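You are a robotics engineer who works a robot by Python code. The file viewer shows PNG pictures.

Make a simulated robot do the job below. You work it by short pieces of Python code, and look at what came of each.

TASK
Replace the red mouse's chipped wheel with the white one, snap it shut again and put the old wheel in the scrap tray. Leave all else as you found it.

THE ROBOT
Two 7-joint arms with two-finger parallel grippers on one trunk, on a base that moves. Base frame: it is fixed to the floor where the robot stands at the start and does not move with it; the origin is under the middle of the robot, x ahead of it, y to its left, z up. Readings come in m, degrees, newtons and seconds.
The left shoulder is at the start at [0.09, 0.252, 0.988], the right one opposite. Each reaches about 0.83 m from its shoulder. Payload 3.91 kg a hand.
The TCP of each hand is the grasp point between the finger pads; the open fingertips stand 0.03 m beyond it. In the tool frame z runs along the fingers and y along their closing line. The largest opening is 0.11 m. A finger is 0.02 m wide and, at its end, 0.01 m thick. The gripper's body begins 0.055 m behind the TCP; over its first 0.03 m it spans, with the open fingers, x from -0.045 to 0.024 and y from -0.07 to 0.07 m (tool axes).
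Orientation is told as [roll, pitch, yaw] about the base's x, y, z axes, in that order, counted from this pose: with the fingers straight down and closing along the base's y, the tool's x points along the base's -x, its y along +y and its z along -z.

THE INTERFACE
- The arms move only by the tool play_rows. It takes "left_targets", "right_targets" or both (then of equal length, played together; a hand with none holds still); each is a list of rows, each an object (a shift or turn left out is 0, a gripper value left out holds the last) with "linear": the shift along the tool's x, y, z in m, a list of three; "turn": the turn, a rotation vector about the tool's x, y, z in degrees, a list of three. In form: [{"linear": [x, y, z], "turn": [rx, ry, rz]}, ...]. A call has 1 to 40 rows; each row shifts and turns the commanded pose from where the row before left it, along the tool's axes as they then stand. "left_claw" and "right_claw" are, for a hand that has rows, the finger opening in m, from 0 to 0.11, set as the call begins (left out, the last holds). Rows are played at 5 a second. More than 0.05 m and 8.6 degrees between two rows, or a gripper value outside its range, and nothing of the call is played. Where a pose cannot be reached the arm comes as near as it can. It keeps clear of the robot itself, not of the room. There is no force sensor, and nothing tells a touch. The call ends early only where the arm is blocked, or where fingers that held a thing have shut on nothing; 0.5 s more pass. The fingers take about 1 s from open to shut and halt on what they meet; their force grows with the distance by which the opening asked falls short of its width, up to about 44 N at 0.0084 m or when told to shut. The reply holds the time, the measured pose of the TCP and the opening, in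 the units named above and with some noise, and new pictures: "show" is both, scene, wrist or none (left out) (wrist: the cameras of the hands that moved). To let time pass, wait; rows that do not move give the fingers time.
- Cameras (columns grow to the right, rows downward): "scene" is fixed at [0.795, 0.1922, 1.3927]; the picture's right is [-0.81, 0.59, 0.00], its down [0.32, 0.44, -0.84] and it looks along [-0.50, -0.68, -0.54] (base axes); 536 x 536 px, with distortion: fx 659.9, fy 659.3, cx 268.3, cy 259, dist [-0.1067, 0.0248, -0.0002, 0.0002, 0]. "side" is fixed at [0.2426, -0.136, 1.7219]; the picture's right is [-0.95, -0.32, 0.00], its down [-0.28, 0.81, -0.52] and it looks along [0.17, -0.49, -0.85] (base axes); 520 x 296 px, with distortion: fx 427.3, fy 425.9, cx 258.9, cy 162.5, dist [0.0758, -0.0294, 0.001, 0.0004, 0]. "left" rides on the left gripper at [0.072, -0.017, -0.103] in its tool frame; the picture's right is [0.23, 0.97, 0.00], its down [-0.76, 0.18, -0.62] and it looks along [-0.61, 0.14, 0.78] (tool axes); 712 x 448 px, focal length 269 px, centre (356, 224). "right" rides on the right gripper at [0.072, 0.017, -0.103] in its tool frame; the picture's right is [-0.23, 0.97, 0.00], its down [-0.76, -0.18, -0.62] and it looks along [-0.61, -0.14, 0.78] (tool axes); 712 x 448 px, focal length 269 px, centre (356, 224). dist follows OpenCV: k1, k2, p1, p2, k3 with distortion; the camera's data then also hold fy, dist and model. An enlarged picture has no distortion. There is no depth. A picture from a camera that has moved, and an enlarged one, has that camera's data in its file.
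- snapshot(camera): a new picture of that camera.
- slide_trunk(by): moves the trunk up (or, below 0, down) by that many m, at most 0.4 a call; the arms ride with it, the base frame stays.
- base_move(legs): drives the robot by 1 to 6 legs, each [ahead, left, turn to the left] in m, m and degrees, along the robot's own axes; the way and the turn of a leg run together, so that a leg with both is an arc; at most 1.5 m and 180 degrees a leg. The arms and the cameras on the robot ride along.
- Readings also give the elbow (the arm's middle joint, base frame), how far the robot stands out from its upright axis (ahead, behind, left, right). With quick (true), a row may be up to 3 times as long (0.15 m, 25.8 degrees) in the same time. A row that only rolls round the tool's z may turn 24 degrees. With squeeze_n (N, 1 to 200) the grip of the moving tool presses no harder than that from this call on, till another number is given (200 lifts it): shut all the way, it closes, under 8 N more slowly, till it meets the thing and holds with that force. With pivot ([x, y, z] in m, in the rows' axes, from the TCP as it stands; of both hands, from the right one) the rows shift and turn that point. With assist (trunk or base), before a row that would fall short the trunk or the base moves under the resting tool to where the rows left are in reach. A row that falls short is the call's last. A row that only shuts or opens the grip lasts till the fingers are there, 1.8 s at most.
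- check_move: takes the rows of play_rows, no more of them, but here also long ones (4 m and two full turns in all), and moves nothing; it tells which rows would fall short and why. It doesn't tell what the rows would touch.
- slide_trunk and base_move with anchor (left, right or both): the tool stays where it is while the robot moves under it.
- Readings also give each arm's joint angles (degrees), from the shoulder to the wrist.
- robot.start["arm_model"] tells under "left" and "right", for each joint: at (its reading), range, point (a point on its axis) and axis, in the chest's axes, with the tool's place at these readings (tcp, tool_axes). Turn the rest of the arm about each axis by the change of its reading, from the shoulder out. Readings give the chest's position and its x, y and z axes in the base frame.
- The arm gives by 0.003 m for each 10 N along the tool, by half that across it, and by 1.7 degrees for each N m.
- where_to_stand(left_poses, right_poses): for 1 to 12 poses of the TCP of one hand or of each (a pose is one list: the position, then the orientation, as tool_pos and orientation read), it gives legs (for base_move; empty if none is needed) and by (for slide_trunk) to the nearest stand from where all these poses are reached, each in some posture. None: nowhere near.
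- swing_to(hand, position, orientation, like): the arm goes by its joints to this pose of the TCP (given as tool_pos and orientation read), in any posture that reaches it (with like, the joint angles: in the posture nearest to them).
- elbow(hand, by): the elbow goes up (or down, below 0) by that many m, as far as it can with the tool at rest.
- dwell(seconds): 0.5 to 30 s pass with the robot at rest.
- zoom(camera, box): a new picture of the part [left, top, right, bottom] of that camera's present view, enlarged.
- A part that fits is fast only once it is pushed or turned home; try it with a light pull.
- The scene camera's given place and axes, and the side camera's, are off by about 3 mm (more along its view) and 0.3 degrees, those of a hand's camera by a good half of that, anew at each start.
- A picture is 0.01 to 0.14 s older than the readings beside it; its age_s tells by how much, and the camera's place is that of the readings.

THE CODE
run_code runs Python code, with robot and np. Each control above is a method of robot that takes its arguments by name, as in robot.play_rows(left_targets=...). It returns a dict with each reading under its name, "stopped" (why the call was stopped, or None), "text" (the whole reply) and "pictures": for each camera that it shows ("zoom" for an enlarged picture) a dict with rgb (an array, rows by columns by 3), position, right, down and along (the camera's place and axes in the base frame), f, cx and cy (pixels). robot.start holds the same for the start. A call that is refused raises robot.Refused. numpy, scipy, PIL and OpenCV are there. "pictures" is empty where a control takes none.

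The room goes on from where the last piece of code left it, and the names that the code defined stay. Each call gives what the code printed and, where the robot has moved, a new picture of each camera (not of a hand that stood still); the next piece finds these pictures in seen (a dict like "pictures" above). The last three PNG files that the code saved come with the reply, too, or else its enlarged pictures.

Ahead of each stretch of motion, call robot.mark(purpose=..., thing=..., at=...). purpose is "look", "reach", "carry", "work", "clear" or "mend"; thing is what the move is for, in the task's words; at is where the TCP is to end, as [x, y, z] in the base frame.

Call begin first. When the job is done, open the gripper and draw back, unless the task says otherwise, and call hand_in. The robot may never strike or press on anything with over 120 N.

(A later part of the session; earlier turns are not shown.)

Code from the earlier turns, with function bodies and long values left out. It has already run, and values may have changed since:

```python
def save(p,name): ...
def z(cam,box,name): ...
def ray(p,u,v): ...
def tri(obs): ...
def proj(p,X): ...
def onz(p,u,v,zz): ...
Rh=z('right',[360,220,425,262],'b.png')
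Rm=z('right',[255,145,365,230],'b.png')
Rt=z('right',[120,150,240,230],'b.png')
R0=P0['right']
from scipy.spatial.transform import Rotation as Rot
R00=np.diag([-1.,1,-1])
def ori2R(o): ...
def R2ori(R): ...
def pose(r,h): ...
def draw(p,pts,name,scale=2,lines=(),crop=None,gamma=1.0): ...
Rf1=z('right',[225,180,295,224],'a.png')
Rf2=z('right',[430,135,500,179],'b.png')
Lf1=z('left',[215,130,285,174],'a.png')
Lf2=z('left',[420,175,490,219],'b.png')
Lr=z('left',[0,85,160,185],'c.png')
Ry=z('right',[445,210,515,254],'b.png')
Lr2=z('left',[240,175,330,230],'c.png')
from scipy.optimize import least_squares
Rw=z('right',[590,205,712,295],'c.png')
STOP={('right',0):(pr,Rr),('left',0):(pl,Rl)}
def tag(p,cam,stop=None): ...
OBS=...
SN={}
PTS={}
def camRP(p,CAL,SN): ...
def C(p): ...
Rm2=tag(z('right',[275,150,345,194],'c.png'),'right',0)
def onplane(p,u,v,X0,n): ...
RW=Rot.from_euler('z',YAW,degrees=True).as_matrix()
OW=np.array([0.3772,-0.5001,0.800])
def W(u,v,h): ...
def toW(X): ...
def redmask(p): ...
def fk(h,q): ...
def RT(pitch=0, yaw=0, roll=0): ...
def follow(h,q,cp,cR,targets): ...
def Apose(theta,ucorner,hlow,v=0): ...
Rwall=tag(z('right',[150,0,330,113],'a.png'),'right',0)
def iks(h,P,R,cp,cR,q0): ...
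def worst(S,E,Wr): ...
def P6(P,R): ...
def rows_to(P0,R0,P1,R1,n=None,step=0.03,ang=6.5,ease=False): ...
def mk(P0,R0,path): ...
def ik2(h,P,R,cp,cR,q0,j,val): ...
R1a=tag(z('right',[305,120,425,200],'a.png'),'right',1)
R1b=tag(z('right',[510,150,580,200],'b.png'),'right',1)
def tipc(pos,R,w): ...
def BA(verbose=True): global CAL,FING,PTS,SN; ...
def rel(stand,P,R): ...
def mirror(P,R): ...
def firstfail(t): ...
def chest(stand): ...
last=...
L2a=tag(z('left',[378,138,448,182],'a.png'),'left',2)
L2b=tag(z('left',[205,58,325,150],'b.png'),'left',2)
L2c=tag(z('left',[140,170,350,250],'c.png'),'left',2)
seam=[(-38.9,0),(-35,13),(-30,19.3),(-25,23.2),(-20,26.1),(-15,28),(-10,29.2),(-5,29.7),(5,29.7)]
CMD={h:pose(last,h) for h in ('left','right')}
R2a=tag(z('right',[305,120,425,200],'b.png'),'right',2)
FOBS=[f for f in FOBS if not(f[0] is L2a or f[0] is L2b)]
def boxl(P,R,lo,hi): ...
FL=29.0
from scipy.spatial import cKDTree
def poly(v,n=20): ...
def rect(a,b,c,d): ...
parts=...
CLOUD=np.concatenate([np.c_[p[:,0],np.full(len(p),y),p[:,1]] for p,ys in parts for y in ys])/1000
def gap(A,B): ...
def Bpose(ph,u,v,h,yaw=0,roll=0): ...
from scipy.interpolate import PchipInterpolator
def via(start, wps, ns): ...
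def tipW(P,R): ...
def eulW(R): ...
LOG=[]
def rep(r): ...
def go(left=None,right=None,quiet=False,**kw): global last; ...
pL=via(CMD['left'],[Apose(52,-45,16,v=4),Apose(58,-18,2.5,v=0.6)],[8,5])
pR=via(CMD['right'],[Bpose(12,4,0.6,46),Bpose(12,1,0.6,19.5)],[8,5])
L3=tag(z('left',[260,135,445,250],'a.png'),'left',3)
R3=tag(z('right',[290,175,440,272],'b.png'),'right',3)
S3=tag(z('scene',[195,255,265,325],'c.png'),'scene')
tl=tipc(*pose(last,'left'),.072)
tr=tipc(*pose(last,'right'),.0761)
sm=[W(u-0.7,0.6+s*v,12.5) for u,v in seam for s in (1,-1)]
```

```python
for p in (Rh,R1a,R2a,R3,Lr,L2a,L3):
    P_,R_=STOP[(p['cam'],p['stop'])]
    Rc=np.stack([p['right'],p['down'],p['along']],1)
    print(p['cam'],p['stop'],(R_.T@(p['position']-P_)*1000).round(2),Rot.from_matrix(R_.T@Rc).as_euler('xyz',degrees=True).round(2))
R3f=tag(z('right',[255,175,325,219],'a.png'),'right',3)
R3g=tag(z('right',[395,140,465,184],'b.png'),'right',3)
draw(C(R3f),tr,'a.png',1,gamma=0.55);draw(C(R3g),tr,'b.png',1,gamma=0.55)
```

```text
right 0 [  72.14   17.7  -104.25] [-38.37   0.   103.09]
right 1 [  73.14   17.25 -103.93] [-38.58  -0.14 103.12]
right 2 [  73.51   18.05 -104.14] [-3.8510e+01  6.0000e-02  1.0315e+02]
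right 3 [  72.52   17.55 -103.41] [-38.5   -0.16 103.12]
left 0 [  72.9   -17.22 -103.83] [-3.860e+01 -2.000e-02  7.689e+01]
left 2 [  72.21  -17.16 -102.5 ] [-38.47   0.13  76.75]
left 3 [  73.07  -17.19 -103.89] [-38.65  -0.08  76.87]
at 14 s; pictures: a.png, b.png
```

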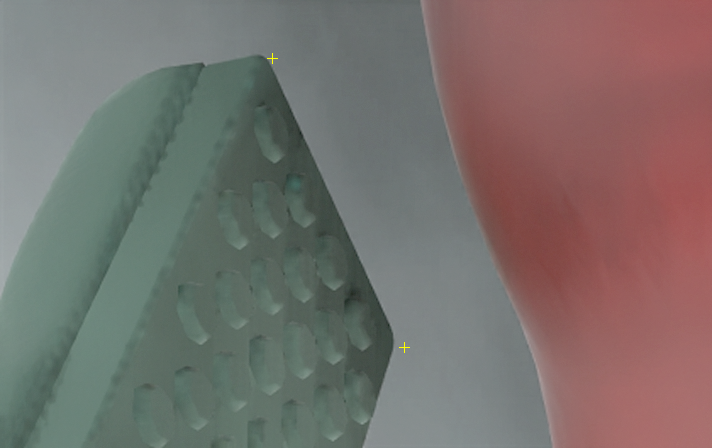

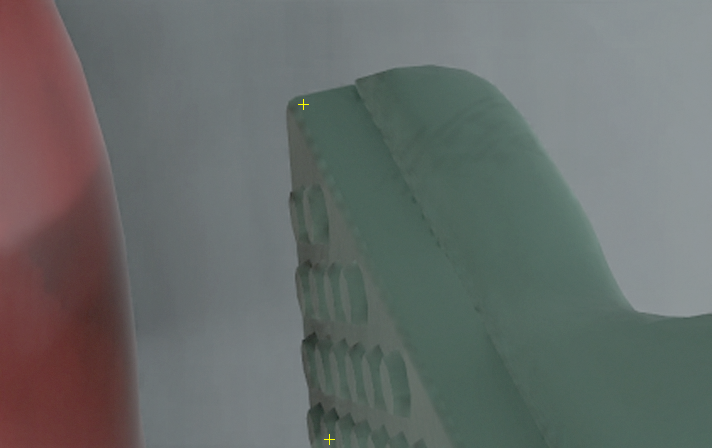

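```python
TN={'right':(np.array([.0724,.0173,-.1034]),Rot.from_euler('xyz',[-38.5,0,103.13],degrees=True).as_matrix()),
    'left':(np.array([.0724,-.0173,-.1034]),Rot.from_euler('xyz',[-38.5,0,76.87],degrees=True).as_matrix())}
def toolfromcam(p,h):
    Rc=np.stack([p['right'],p['down'],p['along']],1);U,_,Vt=np.linalg.svd(Rc);Rc=U@Vt
    R=Rc@TN[h][1].T;return np.array(p['position'])-R@TN[h][0],R
def avgpose(L): return np.mean([a[0] for a in L],0),Rot.from_matrix([a[1] for a in L]).mean().as_matrix()
def rigid(p):
    P,R=STOP[(p['cam'],p['stop'])];t,Q=TN[p['cam']];Rc=R@Q
    p.update(position=P+R@t,right=Rc[:,0],down=Rc[:,1],along=Rc[:,2]);return p
for p in (Rh,R1a,R2a,R3,Lr,L2a,L3):
    k=(p['cam'],p['stop']);STOP[k]=avgpose([STOP[k],toolfromcam(p,p['cam'])])
for p in (Rh,Rm,Rm2,Rt,R0,Rf1,Rf2,Ry,Rw,Rwall,Lf1,Lf2,Lr,Lr2,R1a,R1b,R2a,L2a,L2b,L2c,R3,L3,R3f,R3g): rigid(p)
NS=3
def newstop():
    global NS
    NS+=1
    for h in ('left','right'):
        STOP[(h,NS)]=avgpose([pose(last,h),toolfromcam(robot.snapshot(camera=h)['pictures'][h],h)])
    return NS
def Z(cam,box,name=None,scale=2,gamma=0.55,n=1):
    ps=[robot.zoom(camera=cam,box=[int(round(b)) for b in box])['pictures']['zoom'] for i in range(n)]
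    p=dict(ps[0]);p['rgb']=np.mean([q['rgb'] for q in ps],0)
    tag(p,cam,NS if cam in TN else None)
    if cam in TN: rigid(p)
    if name: draw(p,[],name,scale,gamma=gamma)
    return p
def TP(h,s):
    P,R=STOP[(h,s)];n=SN.get((h,s),np.zeros(6));return P+n[:3],Rot.from_rotvec(n[3:]).as_matrix()@R
FOBS+=[(L2b,441.5,426,'left',2,.0802,1,-1),(L2a,552,403,'left',2,.0802,1,1),
(R3f,266,53,'right',3,.0761,1,-1),(R3f,395,340,'right',3,.0761,-1,-1),(R3g,286.5,99,'right',3,.0761,1,1),
(L3,118.5,49.5,'left',3,.072,1,-1),(L3,637,160,'left',3,.072,1,1),(L3,589,270,'left',3,.072,-1,1),
(L3,79.5,247,'right',3,.0761,1,-1),(L3,92.7,272,'right',3,.0761,-1,-1),(L3,575.5,341,'right',3,.0761,1,1),(L3,535.5,355,'right',3,.0761,-1,1)]
for n,(u,v) in dict(line=(294.5,64),sRL=(393,271),sRR=(314.7,284.7),sFL=(425.7,394.5),sFR=(354.7,406.7)).items(): OBS[n].append((R3,u,v))
OBS['line'].append((L3,317,396.5))
SIGP,SIGR=0.0003,np.radians(0.07)
BA()
for h in TN: print(h,[toW(x) for x in tipc(*TP(h,3),last[h+'_gripper_width'])],tipW(*TP(h,3)),eulW(TP(h,3)[1]))
top=onz(C(R1b),400,136,0.8083);print(toW(top))
for uv in [(400,116.5),(370,194.5)]: print(toW(onplane(C(L2a),*uv,top,RW[:,0])))
```

```text
cost 25.577317423905143
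('f', 'left', 0, 'left', -1, -1, array([ 0.5, -3.1]))
scene [1.9 5.4 2.4] [-0.14  0.15 -0.2 ]
side [0.1 1.2 1.7] [-0.12  0.02 -0.03]
left [0.3 1.1 1.2] [-0.02 -0.04  0.05]
right [ 0.8 -0.4  1.2] [ 0.09  0.05 -0.01]
('right', 0) [-0.24  0.25  0.02] [0.03 0.02 0.  ]
('left', 0) [ 0.1  -0.11  0.21] [-0.04 -0.03  0.02]
('right', 1) [0.03 0.13 0.04] [ 0.01 -0.   -0.01]
('left', 2) [-0.04 -0.12 -0.07] [-0.02  0.04  0.  ]
('right', 2) [-0.37 -0.28 -0.05] [-0.01  0.01 -0.01]
('left', 3) [ 0.19 -0.21  0.21] [ 0.   -0.01 -0.01]
('right', 3) [ 0.35  0.28 -0.27] [ 0.   -0.    0.01]
fing [0.0292 0.0098 0.0009] [0.0004 0.     0.0001]
rivN [ 93.  164.    9.1] [0.3 0.3 0.4]
rivF [ 92.9 117.9   9.2] [0.4 0.3 0.5]
thin [ 93.8 154.7  15.2] [0.3 0.2 0.4]
thick [ 94.  129.7  15.1] [0.4 0.2 0.5]
line [-0.9  0.8 34.7] [0.2 0.2 0.4]
sRL [29.6  5.6 28.7] [0.2 0.2 0.5]
sRR [29.5 -4.2 28.9] [0.2 0.2 0.5]
sFL [52.3  5.6 22.9] [0.2 0.2 0.5]
sFR [52.3 -4.1 23. ] [0.2 0.2 0.5]
y1 [ 58.  270.2   8.8] [0.3 0.3 0.5]
y2 [ 58.2 412.2   8.8] [0.4 0.3 0.6]
w1 [ -6.3 463.2   5.8] [0.6 0.4 0.8]
right [array([  9.8, -38.3,  16.9]), array([ -9.4, -38.2,  20.9]), array([ 9.9, 39.6, 17. ]), array([-9.3, 39.6, 20.9])] [ 0.3  0.7 19.2] [ 0.02 11.72 -0.1 ]
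left [array([-17.3, -35.7,  12.4]), array([-33.9, -35.8,   2.1]), array([-17.6,  38. ,  12.4]), array([-34.3,  37.9,   2.1])] [-25.9   1.1   7.5] [-1.000e-02 -3.179e+01  2.600e-01]
[ 75.3 154.5   8.3]
[ 75.3 140.5  -0.4]
[ 75.3 139.1   8.1]
at 14 s; pictures: none, as the robot has not moved
```

```python
def sh(h,du=0,dv=0,dh=0,n=1,base=None):
    P,R=base or CMD[h];d=RW@np.array([du,dv,dh])/1000
    return [(P+d*(i+1)/n,R) for i in range(n)]
def at(path): return [float(x) for x in path[-1][0]]
pL=sh('left',0,-0.4,-1.5);pR=sh('right',0,0,-1.0)
robot.mark(purpose='reach',thing="red mouse's base",at=at(pL))
go(pL,pR)
go(sh('left'),left_claw=0.0,squeeze_n=32)
newstop()
L4=Z('left',[270,135,435,239]);R4=Z('right',[290,175,440,272]);S4=Z('scene',[195,255,265,325])
tl=tipc(*TP('left',NS),last['left_gripper_width']);tr=tipc(*TP('right',NS),last['right_gripper_width'])
MP=('line','sRL','sRR','sFL','sFR')
draw(C(L4),tl+tr+sm,'a.png',2,gamma=0.5)
draw(C(R4),tl+tr+[PTS[n] for n in MP],'b.png',1,gamma=0.55)
draw(C(S4),tl+tr+sm[::2],'c.png',1.5,gamma=0.6)
print([toW(x) for x in tl],[toW(x) for x in tr])
```

```text
left tip [-26.1  -1.3   6. ] [ -0.   -31.8    0.28] cmd [-26.5   0.2   6.3] [ -0. -32.   0.] w 0.072
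right tip [ 0.3  0.7 19.5] [ 0.1  11.7  -0.12] cmd [ 1.   0.6 18.5] [-0. 12. -0.] w 0.0761
t 14.3 stopped None R elbow [-177.6 -213.4  212.7] chest [0.0369, -0.1615, 1.001]
left tip [-28.3   1.    6.7] [ -0.2  -31.8    0.28] cmd [-26.5   0.2   6.3] [ -0. -32.   0.] w 0.0001
right tip [ 0.2  0.8 19.7] [ 0.1  11.7  -0.12] cmd [ 1.   0.6 18.5] [-0. 12. -0.] w 0.0761
t 16.7 stopped None R elbow [-177.6 -213.4  212.7] chest [0.0368, -0.1614, 1.001]
[array([-19.3,   0.5,  11. ]), array([-35.9,   0.4,   0.7]), array([-19.3,   2.3,  11. ]), array([-35.9,   2.3,   0.7])] [array([  9.6, -37.9,  17. ]), array([ -9.6, -37.8,  20.9]), array([ 9.7, 39.9, 17. ]), array([-9.4, 40. , 21. ])]
at 17 s; pictures: scene, left, side, a.png, b.png, c.png
```

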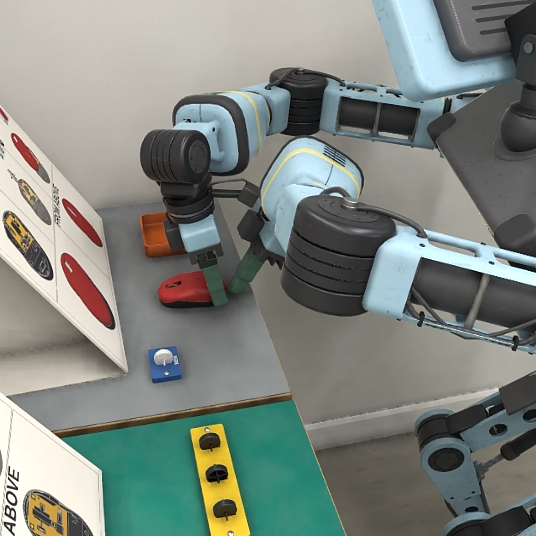

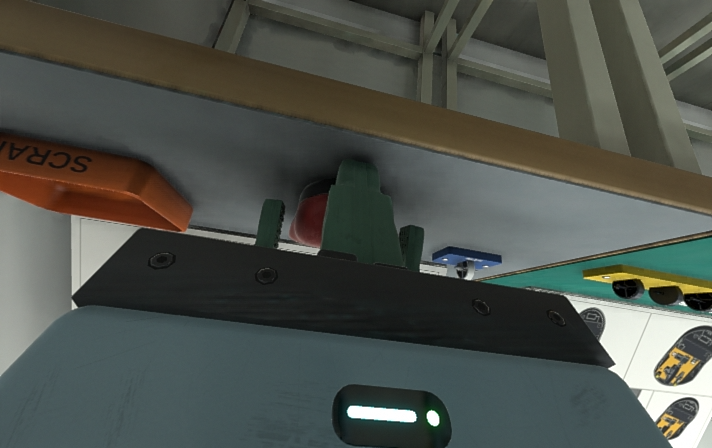

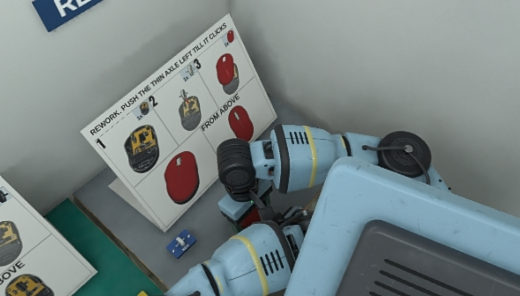

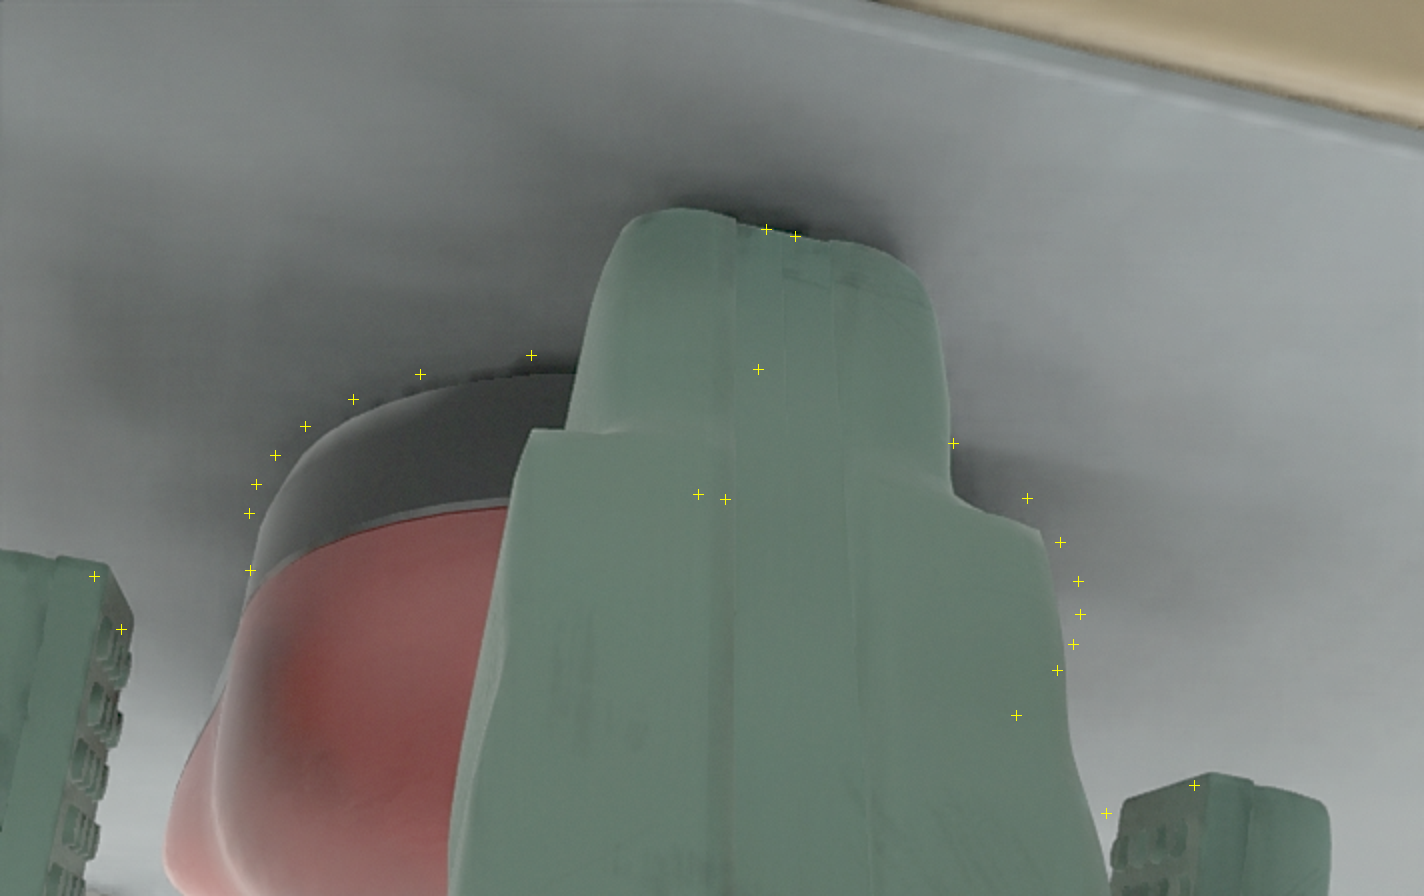

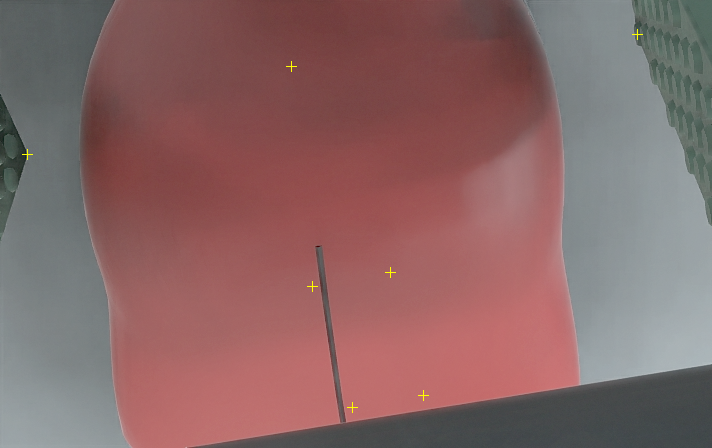

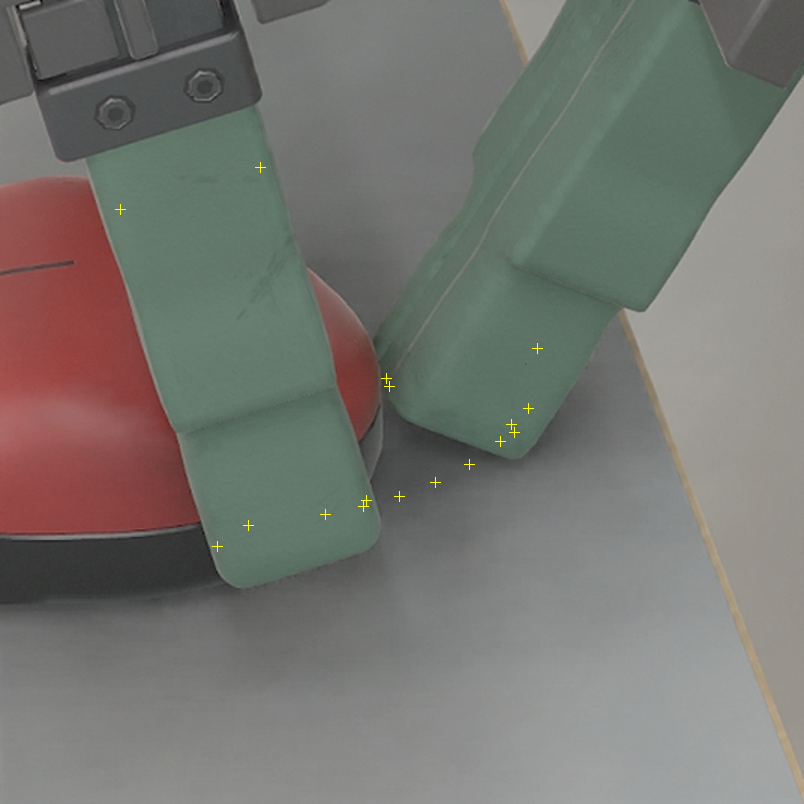

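```python
S4b=Z('scene',[155,262,215,322],'a.png',2,0.6)
R4b=Z('right',[290,140,440,270],'b.png',2,0.55)
print(LOG[-3][1]['left_joint angles'],LOG[-2][1]['left_joint angles'],LOG[-1][1]['left_joint angles'])
print(LOG[-3][1]['right_joint angles'],LOG[-2][1]['right_joint angles'],LOG[-1][1]['right_joint angles'])
print(last['text'])
```

```text
[137.6, -6.0, -99.7, 92.6, 70.9, -89.9, 111.4] [137.5, -6.3, -99.8, 92.4, 70.7, -89.9, 111.6] [137.4, -6.1, -99.7, 92.7, 70.6, -89.9, 111.5]
[131.3, 18.9, -89.6, 79.4, 103.3, -100.4, 50.2] [131.2, 18.9, -89.7, 79.4, 103.2, -100.4, 50.2] [131.2, 18.9, -89.7, 79.4, 103.2, -100.4, 50.2]
t: 16.7
left_tool_pos: [0.3374, -0.4824, 0.8313]
left_orientation: [-0.2, -31.8, -22.4]
left_gripper_width: 0.0001
left_joint angles: [137.4, -6.1, -99.7, 92.7, 70.6, -89.9, 111.5]
left_elbow: [0.4218, -0.1939, 1.0466]
right_tool_pos: [0.3831, -0.5018, 0.8481]
right_orientation: [0.1, 11.7, -22.8]
right_gripper_width: 0.0761
right_joint angles: [131.2, 18.9, -89.7, 79.4, 103.2, -100.4, 50.2]
right_elbow: [0.1311, -0.6285, 1.0127]
left joints allow a turn about the tool's z of: [270.0, -70.0]
trunk travel left (down, up): [-0.246, 0.268]
robot x, y, heading: [-0.0278, -0.1224, -34.2]
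stands out: [0.646, 0.322, 0.313, 0.397]
chest position: [0.0368, -0.1614, 1.001]
chest axes: [[0.6661, -0.453, -0.5925], [0.5623, 0.8269, -0.0001], [0.49, -0.3331, 0.8056]]
at 17 s; pictures: a.png, b.png
```

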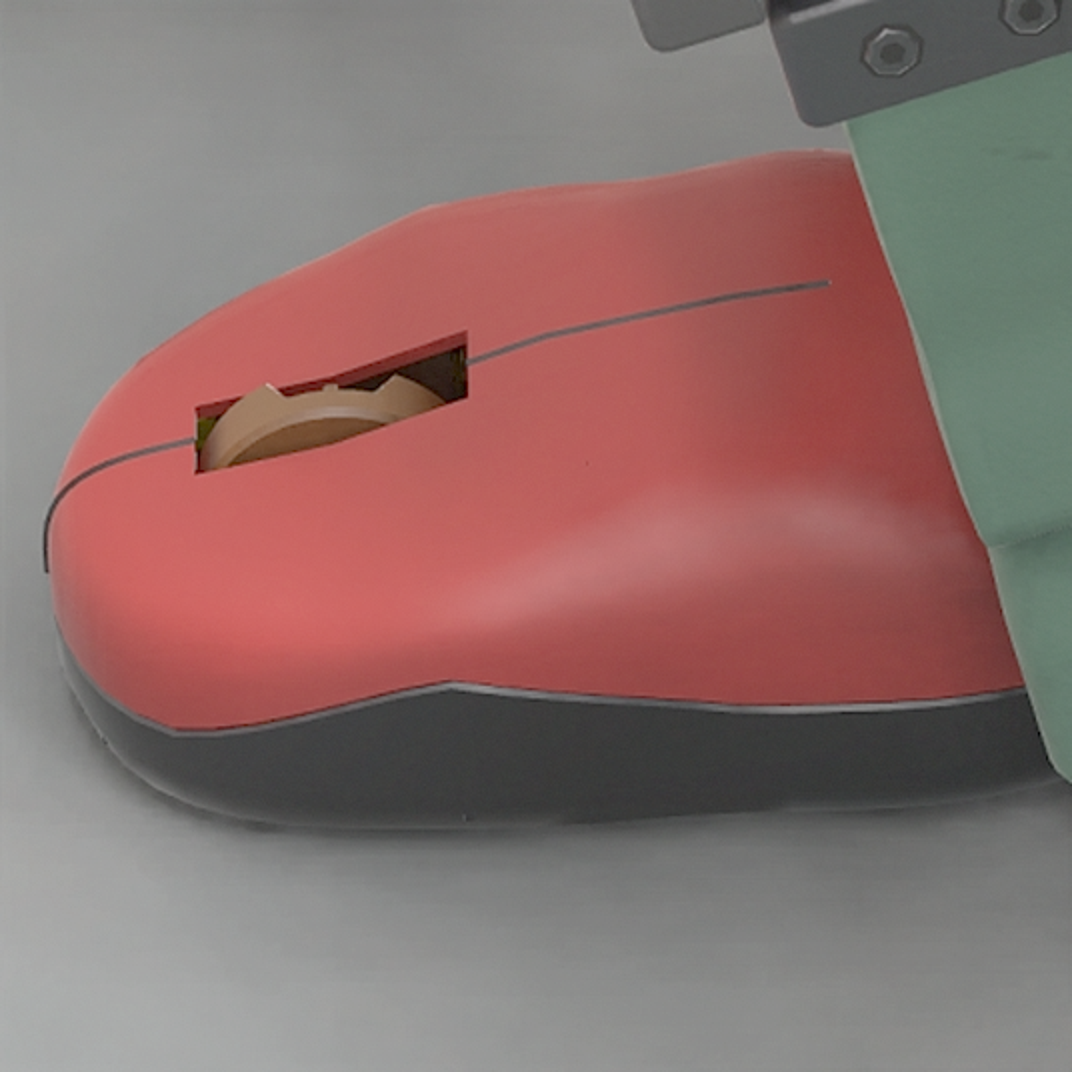

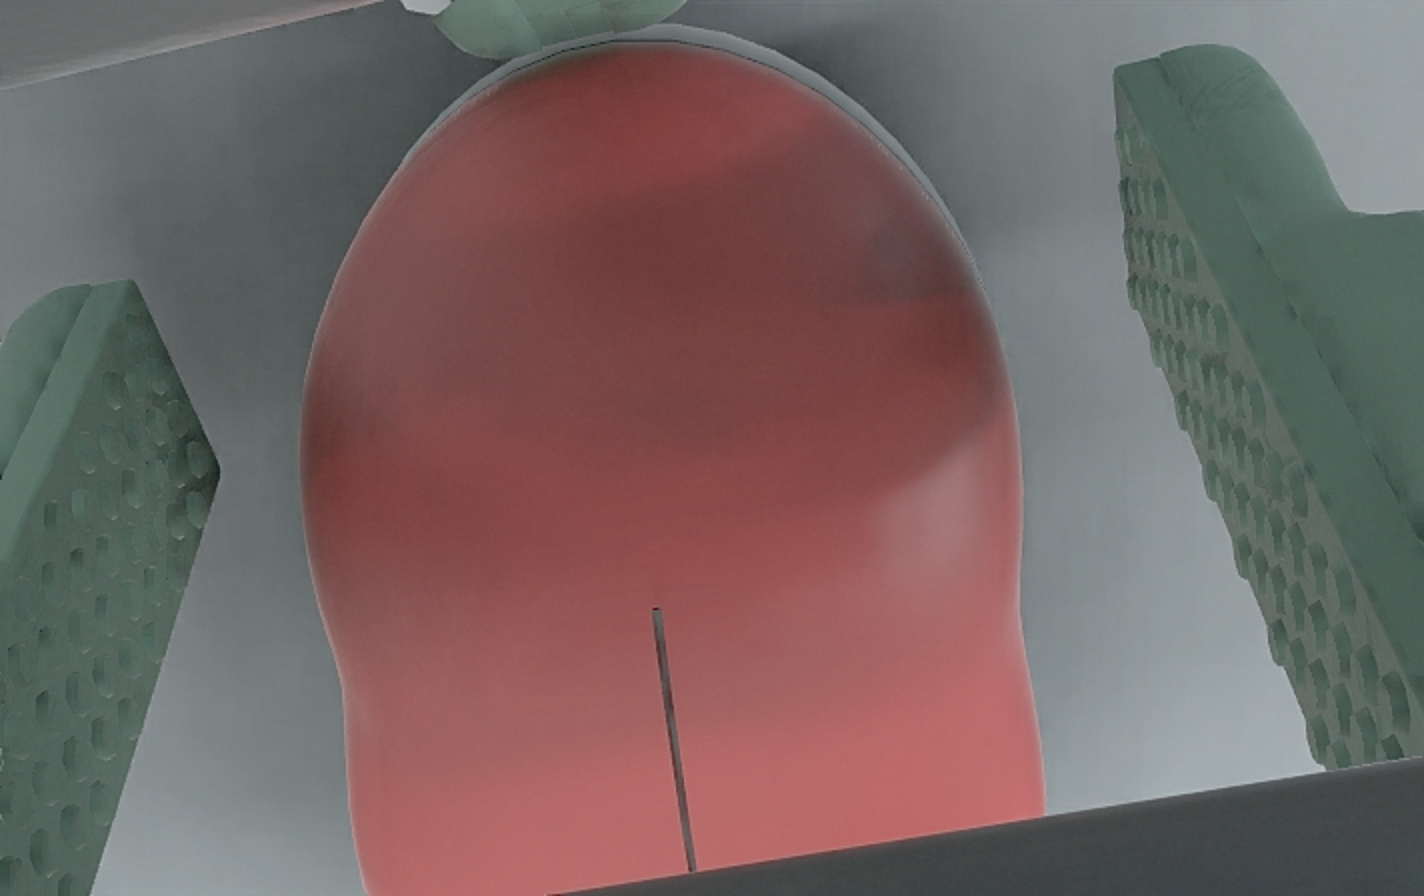

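```python
M0=np.array([-0.9,0.8,0.0])
MODEL={n:(PTS[n]-OW)@RW*1000-M0 for n in MP}
def MW(m,u,v,h):
    c,s=np.cos(np.radians(m[2])),np.sin(np.radians(m[2]));return W(m[0]+c*u-s*v,m[1]+s*u+c*v,h)
def fitM(obs,model=None,m0=(20,0,0)):
    model=model or MODEL
    f=lambda m:np.concatenate([proj(C(p),MW(m,*model[n]))-[u,v] for n,p,u,v in obs])
    s=least_squares(f,m0);return s.x,s.fun.round(1)
m1,e=fitM([('line',S4b,414.7,141.5),('sRL',S4b,233.7,198.7),('sRR',S4b,233.7,165.3),('sFL',S4b,97.3,237),('sFR',S4b,97.7,203.5),('line',R4b,328.3,304)]);print(m1,e)
print(toW(onz(C(R4b),328.3,304,0.8347)),toW(onz(C(R4b),346.5,436,0.8318)))
def inM(m,PR):
    P,R=PR;x=(P-OW)@RW*1000;return MW(m,*x),Rot.from_euler('z',m[2],degrees=True).as_matrix()@R
for th in (54,58):
  for ph in (12,15,18):
    A=inM(m1,Apose(th,1,0.8));B=inM(m1,Bpose(ph,12,0,21));print(th,ph,gap(A,B))
    a=A[0]+CLOUD[CLOUD[:,2]<-.05]@A[1].T;b=B[0]+CLOUD@B[1].T;print('  bodies',cKDTree(a).query(b)[0].min())
```

```text
[20.64067165 -1.17408282 -6.9505776 ] [-0.2  0.1 -1.   0.7 -0.9 -0.1 -0.3  0.3  0.1 -0.5 -0.5 -2.5]
[21.1 -1.2 34.7] [48.2 -4.3 31.8]
54 12 (7, array([-10., -30.,  21.]), array([ 10., -30.,  29.]))
  bodies 0.025247110006887487
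54 15 (8, array([-10.,  30.,  21.]), array([10., 30., 29.]))
  bodies 0.029833086559350974
54 18 (8, array([-10.,  30.,  21.]), array([10., 30., 29.]))
  bodies 0.03528494761828159
58 12 (7, array([-10., -45.,  19.]), array([ 10., -45.,  29.]))
  bodies 0.018701891027928297
58 15 (8, array([-10., -45.,  19.]), array([ 10., -45.,  29.]))
  bodies 0.025849964200963117
58 18 (8, array([-10., -45.,  19.]), array([ 10., -45.,  29.]))
  bodies 0.029774297066304384
at 17 s; pictures: none, as the robot has not moved
```

```python
B=inM(m1,Bpose(15,12.5,0,20.5))
pR=via(CMD['right'],[B],[4]);pL=sh('left',0,0,0.7,n=4)
robot.mark(purpose='mend',thing="red mouse's shell",at=at(pR))
go(pL,pR,left_claw=0.074,right_claw=0.070,squeeze_n=200)
newstop()
L5=Z('left',[260,135,445,250]);R5=Z('right',[290,165,440,262]);S5=Z('scene',[160,255,240,335])
tl=tipc(*TP('left',NS),last['left_gripper_width']);tr=tipc(*TP('right',NS),last['right_gripper_width'])
seam3=[(u,v,12.5) for u,v in seam[:-1]]+[(3,29.8,13.1),(10.6,29.4,13.6),(14.3,29.6,14.4),(18,30.1,15.4),(22,30.6,16.4),(26,31.1,17.4),(33,31.4,19.2)]
smp=lambda m:[MW(m,u,s*v,h) for u,v,h in seam3 for s in (1,-1)]
draw(C(L5),tl+tr+smp(m1),'a.png',1.5,gamma=0.5)
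draw(C(R5),tr+[MW(m1,*MODEL[n]) for n in MP],'b.png',1,gamma=0.55)
draw(C(S5),tl+tr+smp(m1)[::2],'c.png',1.5,gamma=0.6)
print([toW(x) for x in tl],[toW(x) for x in tr],tipW(*TP('right',NS)))
```

```text
left tip [-26.5   0.8   6.2] [  0.2  -32.     0.08] cmd [-26.5   0.2   7. ] [ -0. -32.   0.] w 0.074
right tip [32.5 -1.6 20.4] [ 0.1  15.   -6.82] cmd [33.  -2.7 20.5] [ 0.   15.   -6.95] w 0.0697
t 17.9 stopped None R elbow [-167.8 -182.7  211.6] chest [0.037, -0.1616, 1.001]
[array([-18.5, -37.1,  11.4]), array([-35.1, -37.1,   1. ]), array([-18.7,  38.6,  11.5]), array([-35.3,  38.6,   1.2])] [array([ 37.3, -38.5,  17.5]), array([ 18.5, -36.3,  22.6]), array([45.7, 32.4, 17.7]), array([26.9, 34.6, 22.7])] [32.2 -2.  20.3]
at 18 s; pictures: scene, right, left, side, a.png, b.png, c.png
```

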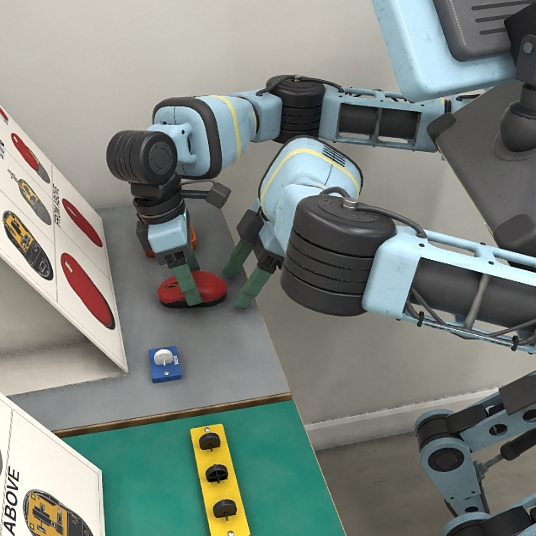

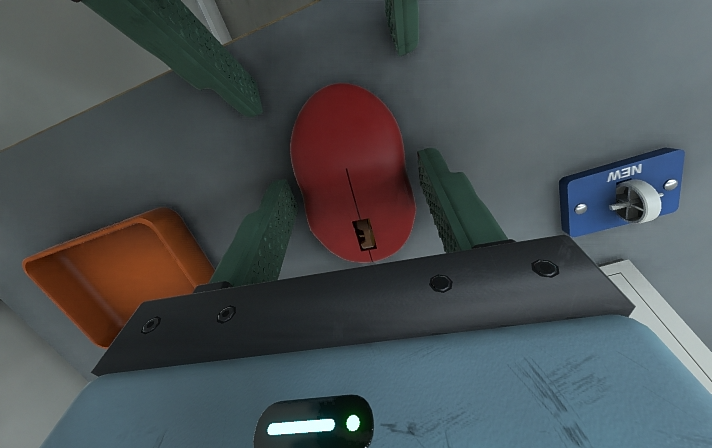

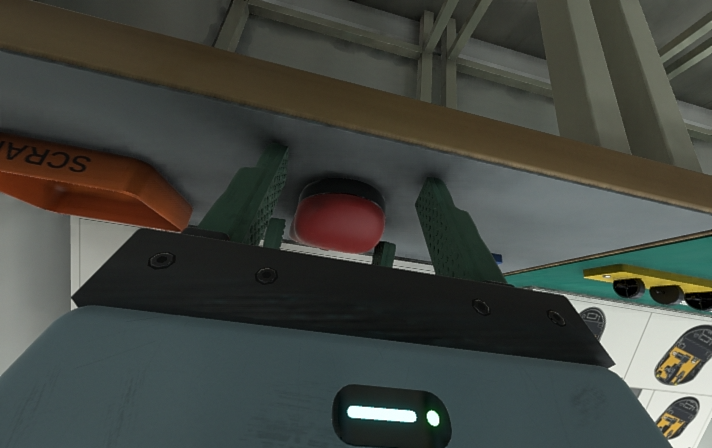

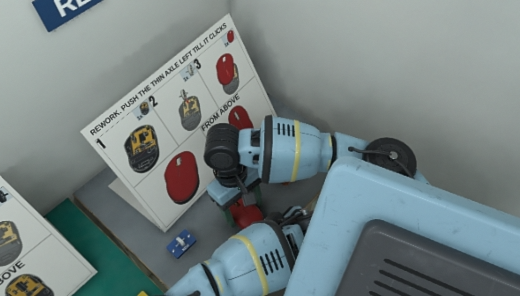

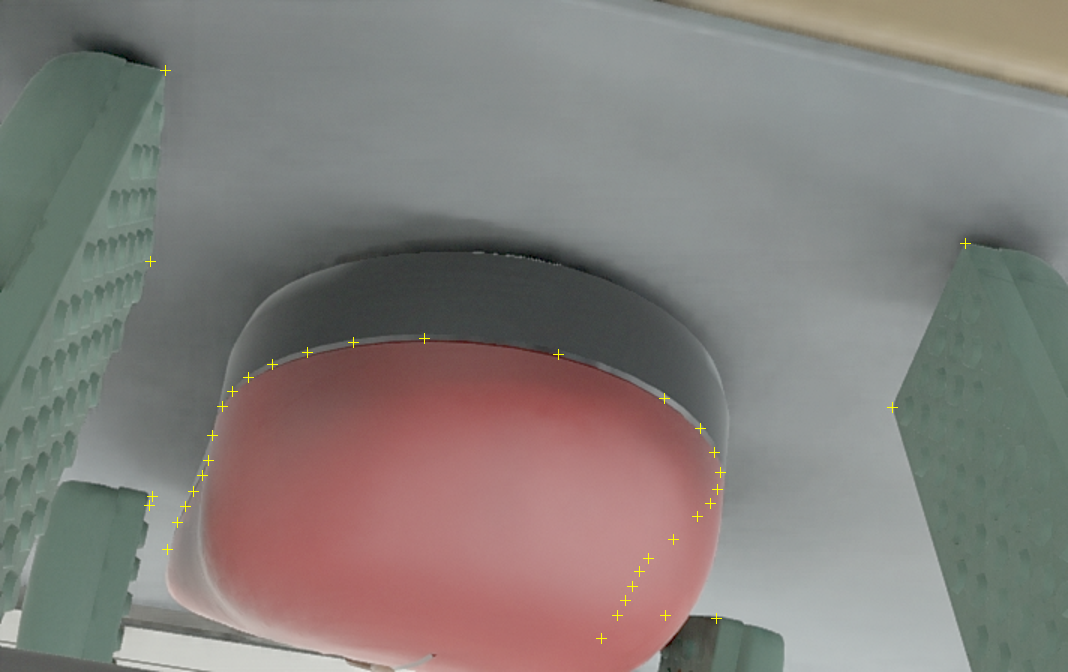

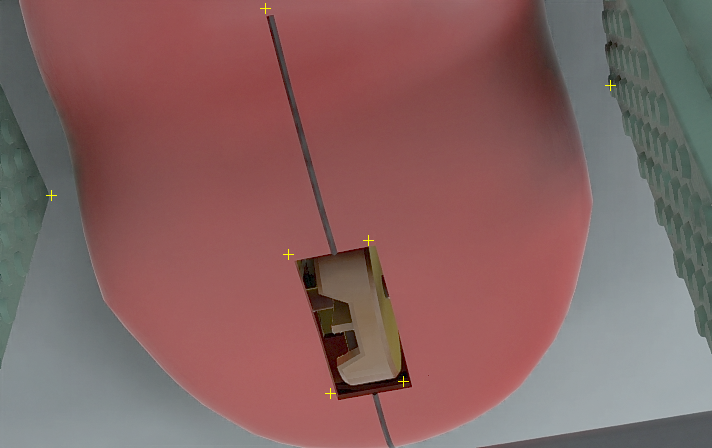

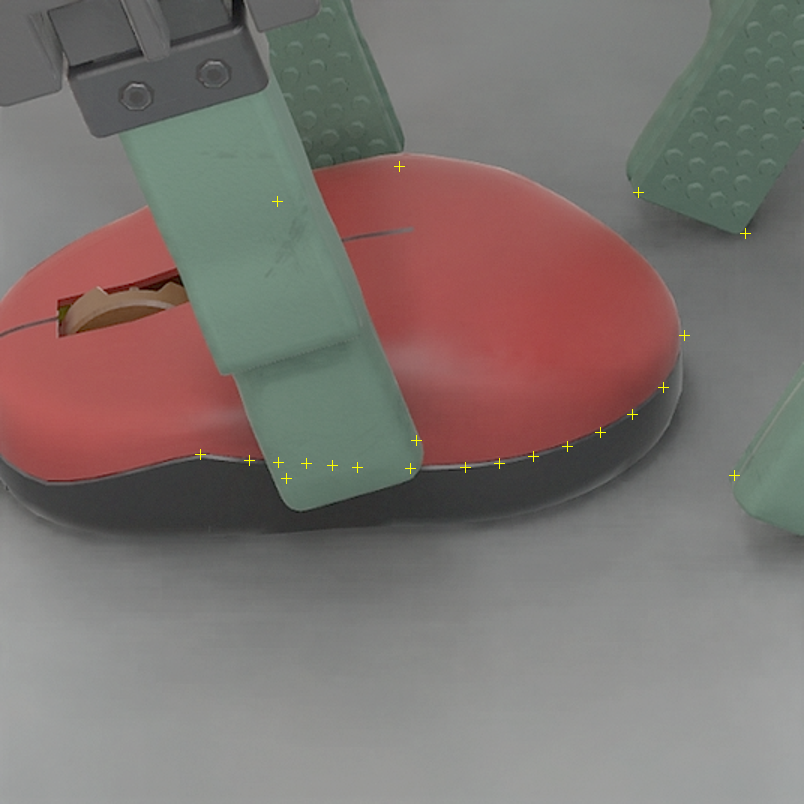

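```python
robot.mark(purpose='reach',thing="red mouse's shell",at=at(sh('right')))
go(None,sh('right'),right_claw=0.051)
newstop()
L6=Z('left',[260,150,445,265]);R6=Z('right',[290,160,440,257]);S6=Z('scene',[155,255,235,335])
tl=tipc(*TP('left',NS),last['left_gripper_width']);tr=tipc(*TP('right',NS),last['right_gripper_width'])
draw(C(L6),tl+tr+smp(m1),'a.png',1.5,gamma=0.5)
draw(C(R6),tr+[MW(m1,*MODEL[n]) for n in MP],'b.png',2,gamma=0.55)
draw(C(S6),tl+tr+smp(m1)[::2],'c.png',1.5,gamma=0.6)
print(tipW(*TP('right',NS)))
```

```text
left tip [-26.4   0.8   6.2] [  0.2  -32.     0.08] cmd [-26.5   0.2   7. ] [ -0. -32.   0.] w 0.074
right tip [32.6 -1.6 20.4] [ 0.1  14.9  -6.82] cmd [33.  -2.7 20.5] [ 0.   15.   -6.95] w 0.0601
t 18.5 stopped None R elbow [-167.8 -182.7  211.6] chest [0.037, -0.1616, 1.001]
[32.2 -2.  20.3]
at 19 s; pictures: scene, right, side, a.png, b.png, c.png
```

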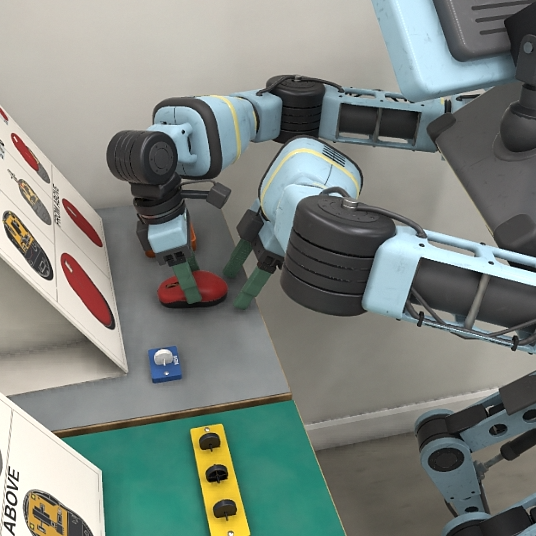

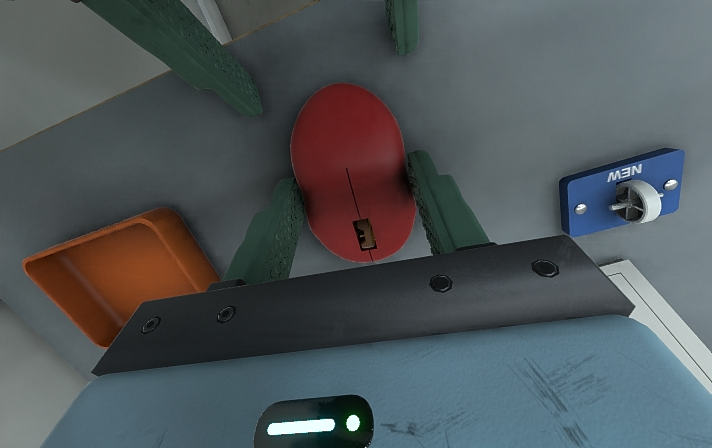

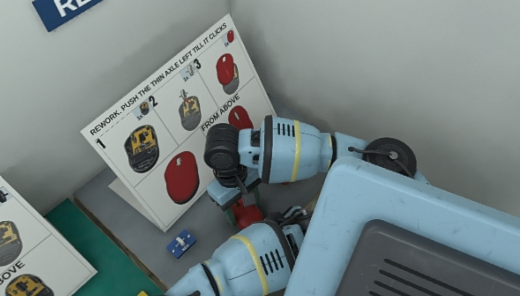

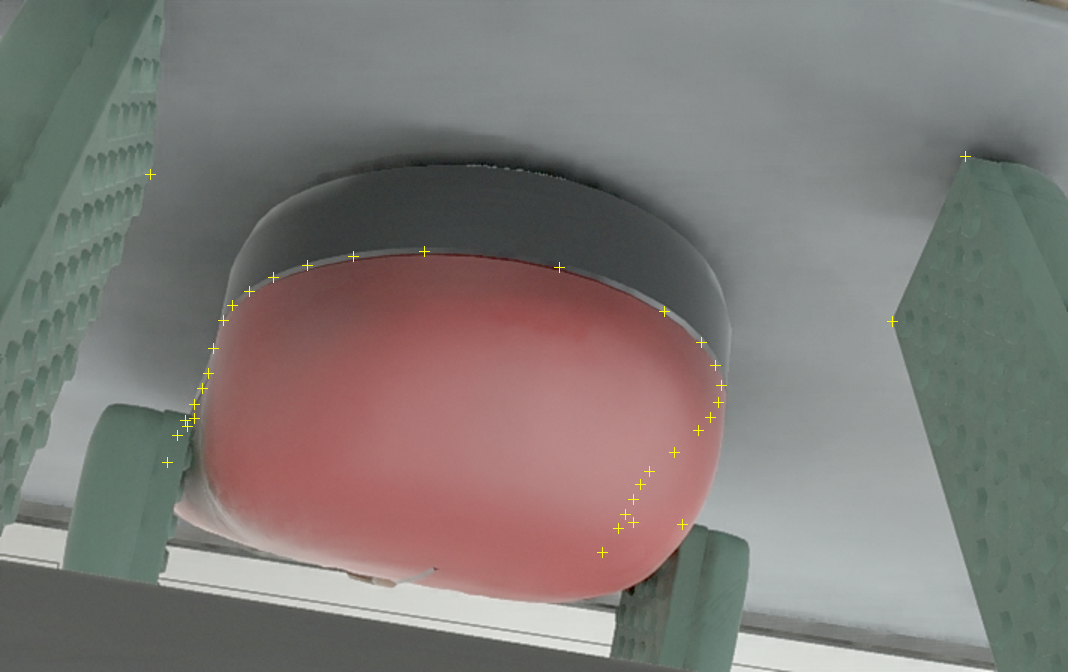

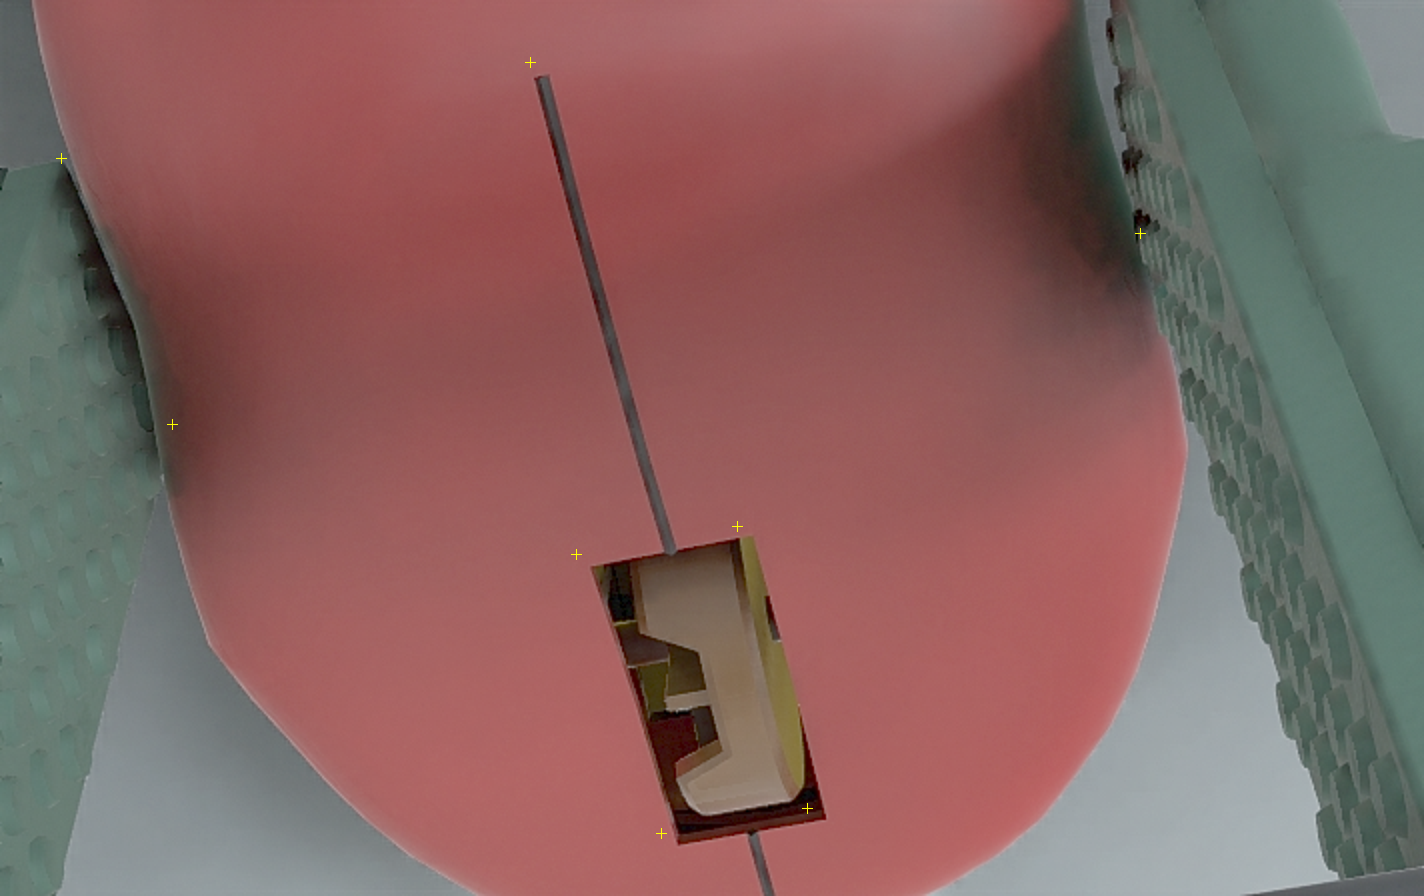

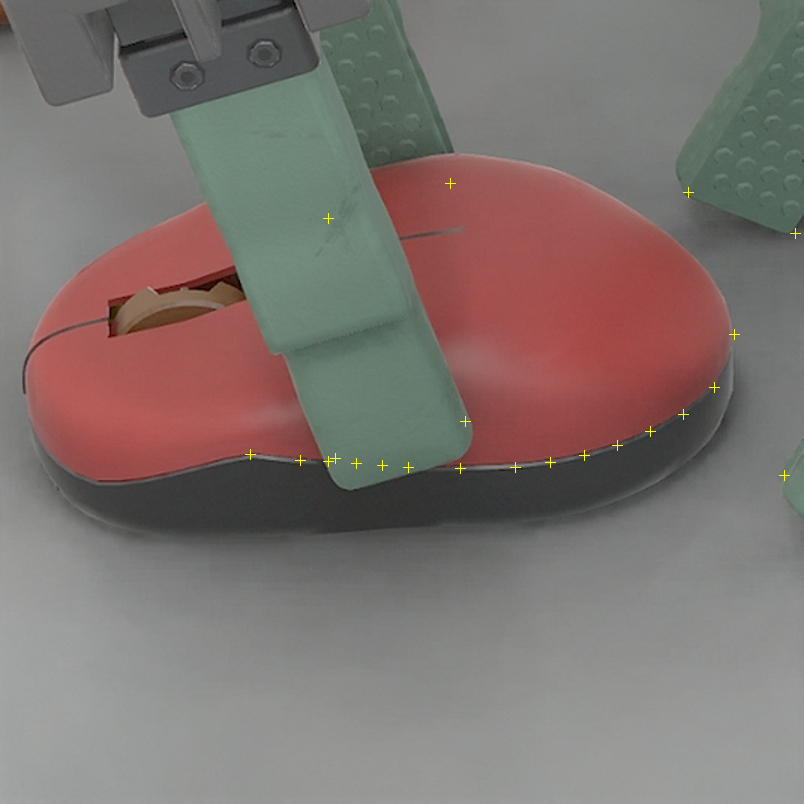

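```python
pR=via(CMD['right'],[Bpose(15,11.2,0.5,20.8)],[5]);pL=via(CMD['left'],[Apose(58,-9,2.2,v=0.4),Apose(58,0.8,1.1,v=0.5)],[2,3])
print([gap(a,b)[0] for a,b in zip(pL,pR)])
robot.mark(purpose='mend',thing="red mouse",at=at(pR))
go(pL,pR)
def look(m,names=('a.png','b.png','c.png'),lb=[260,135,445,250],rb=[290,160,440,257],sb=[168,250,248,330],sc=(1.5,1,1.5)):
    newstop()
    L=Z('left',lb);R=Z('right',rb);S=Z('scene',sb)
    tl=tipc(*TP('left',NS),last['left_gripper_width']);tr=tipc(*TP('right',NS),last['right_gripper_width'])
    draw(C(L),tl+tr+smp(m),names[0],sc[0],gamma=0.5)
    draw(C(R),tr+[MW(m,*MODEL[n]) for n in MP],names[1],sc[1],gamma=0.55)
    draw(C(S),tl+tr+smp(m)[::2],names[2],sc[2],gamma=0.6)
    print('stop',NS,'L corners',[toW(x) for x in tl],'R tip',tipW(*TP('right',NS)),eulW(TP('right',NS)[1]))
    return L,R,S
m2=np.array([-0.9,0.8,0]);L7,R7,S7=look(m2)
```

```text
[33, 24, 16, 10, 7]
left tip [-7.9  0.6  6.8] [  0.2  -31.9    0.08] cmd [-7.7  0.5  6.4] [ -0. -32.   0.] w 0.074
right tip [11.2 -0.4 20.9] [ 0.3  14.9  -0.12] cmd [11.2  0.5 20.8] [-0. 15.  0.] w 0.0601
t 19.8 stopped None R elbow [-169.2 -196.2  213.4] chest [0.037, -0.1616, 1.001]
stop 7 L corners [array([  0.1, -36.9,  11.9]), array([-16.5, -37. ,   1.6]), array([-0.1, 38.8, 12.1]), array([-16.7,  38.8,   1.8])] R tip [10.6 -0.  20.3] [ 0.24 14.91 -0.13]
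at 20 s; pictures: scene, right, left, side, a.png, b.png, c.png
```

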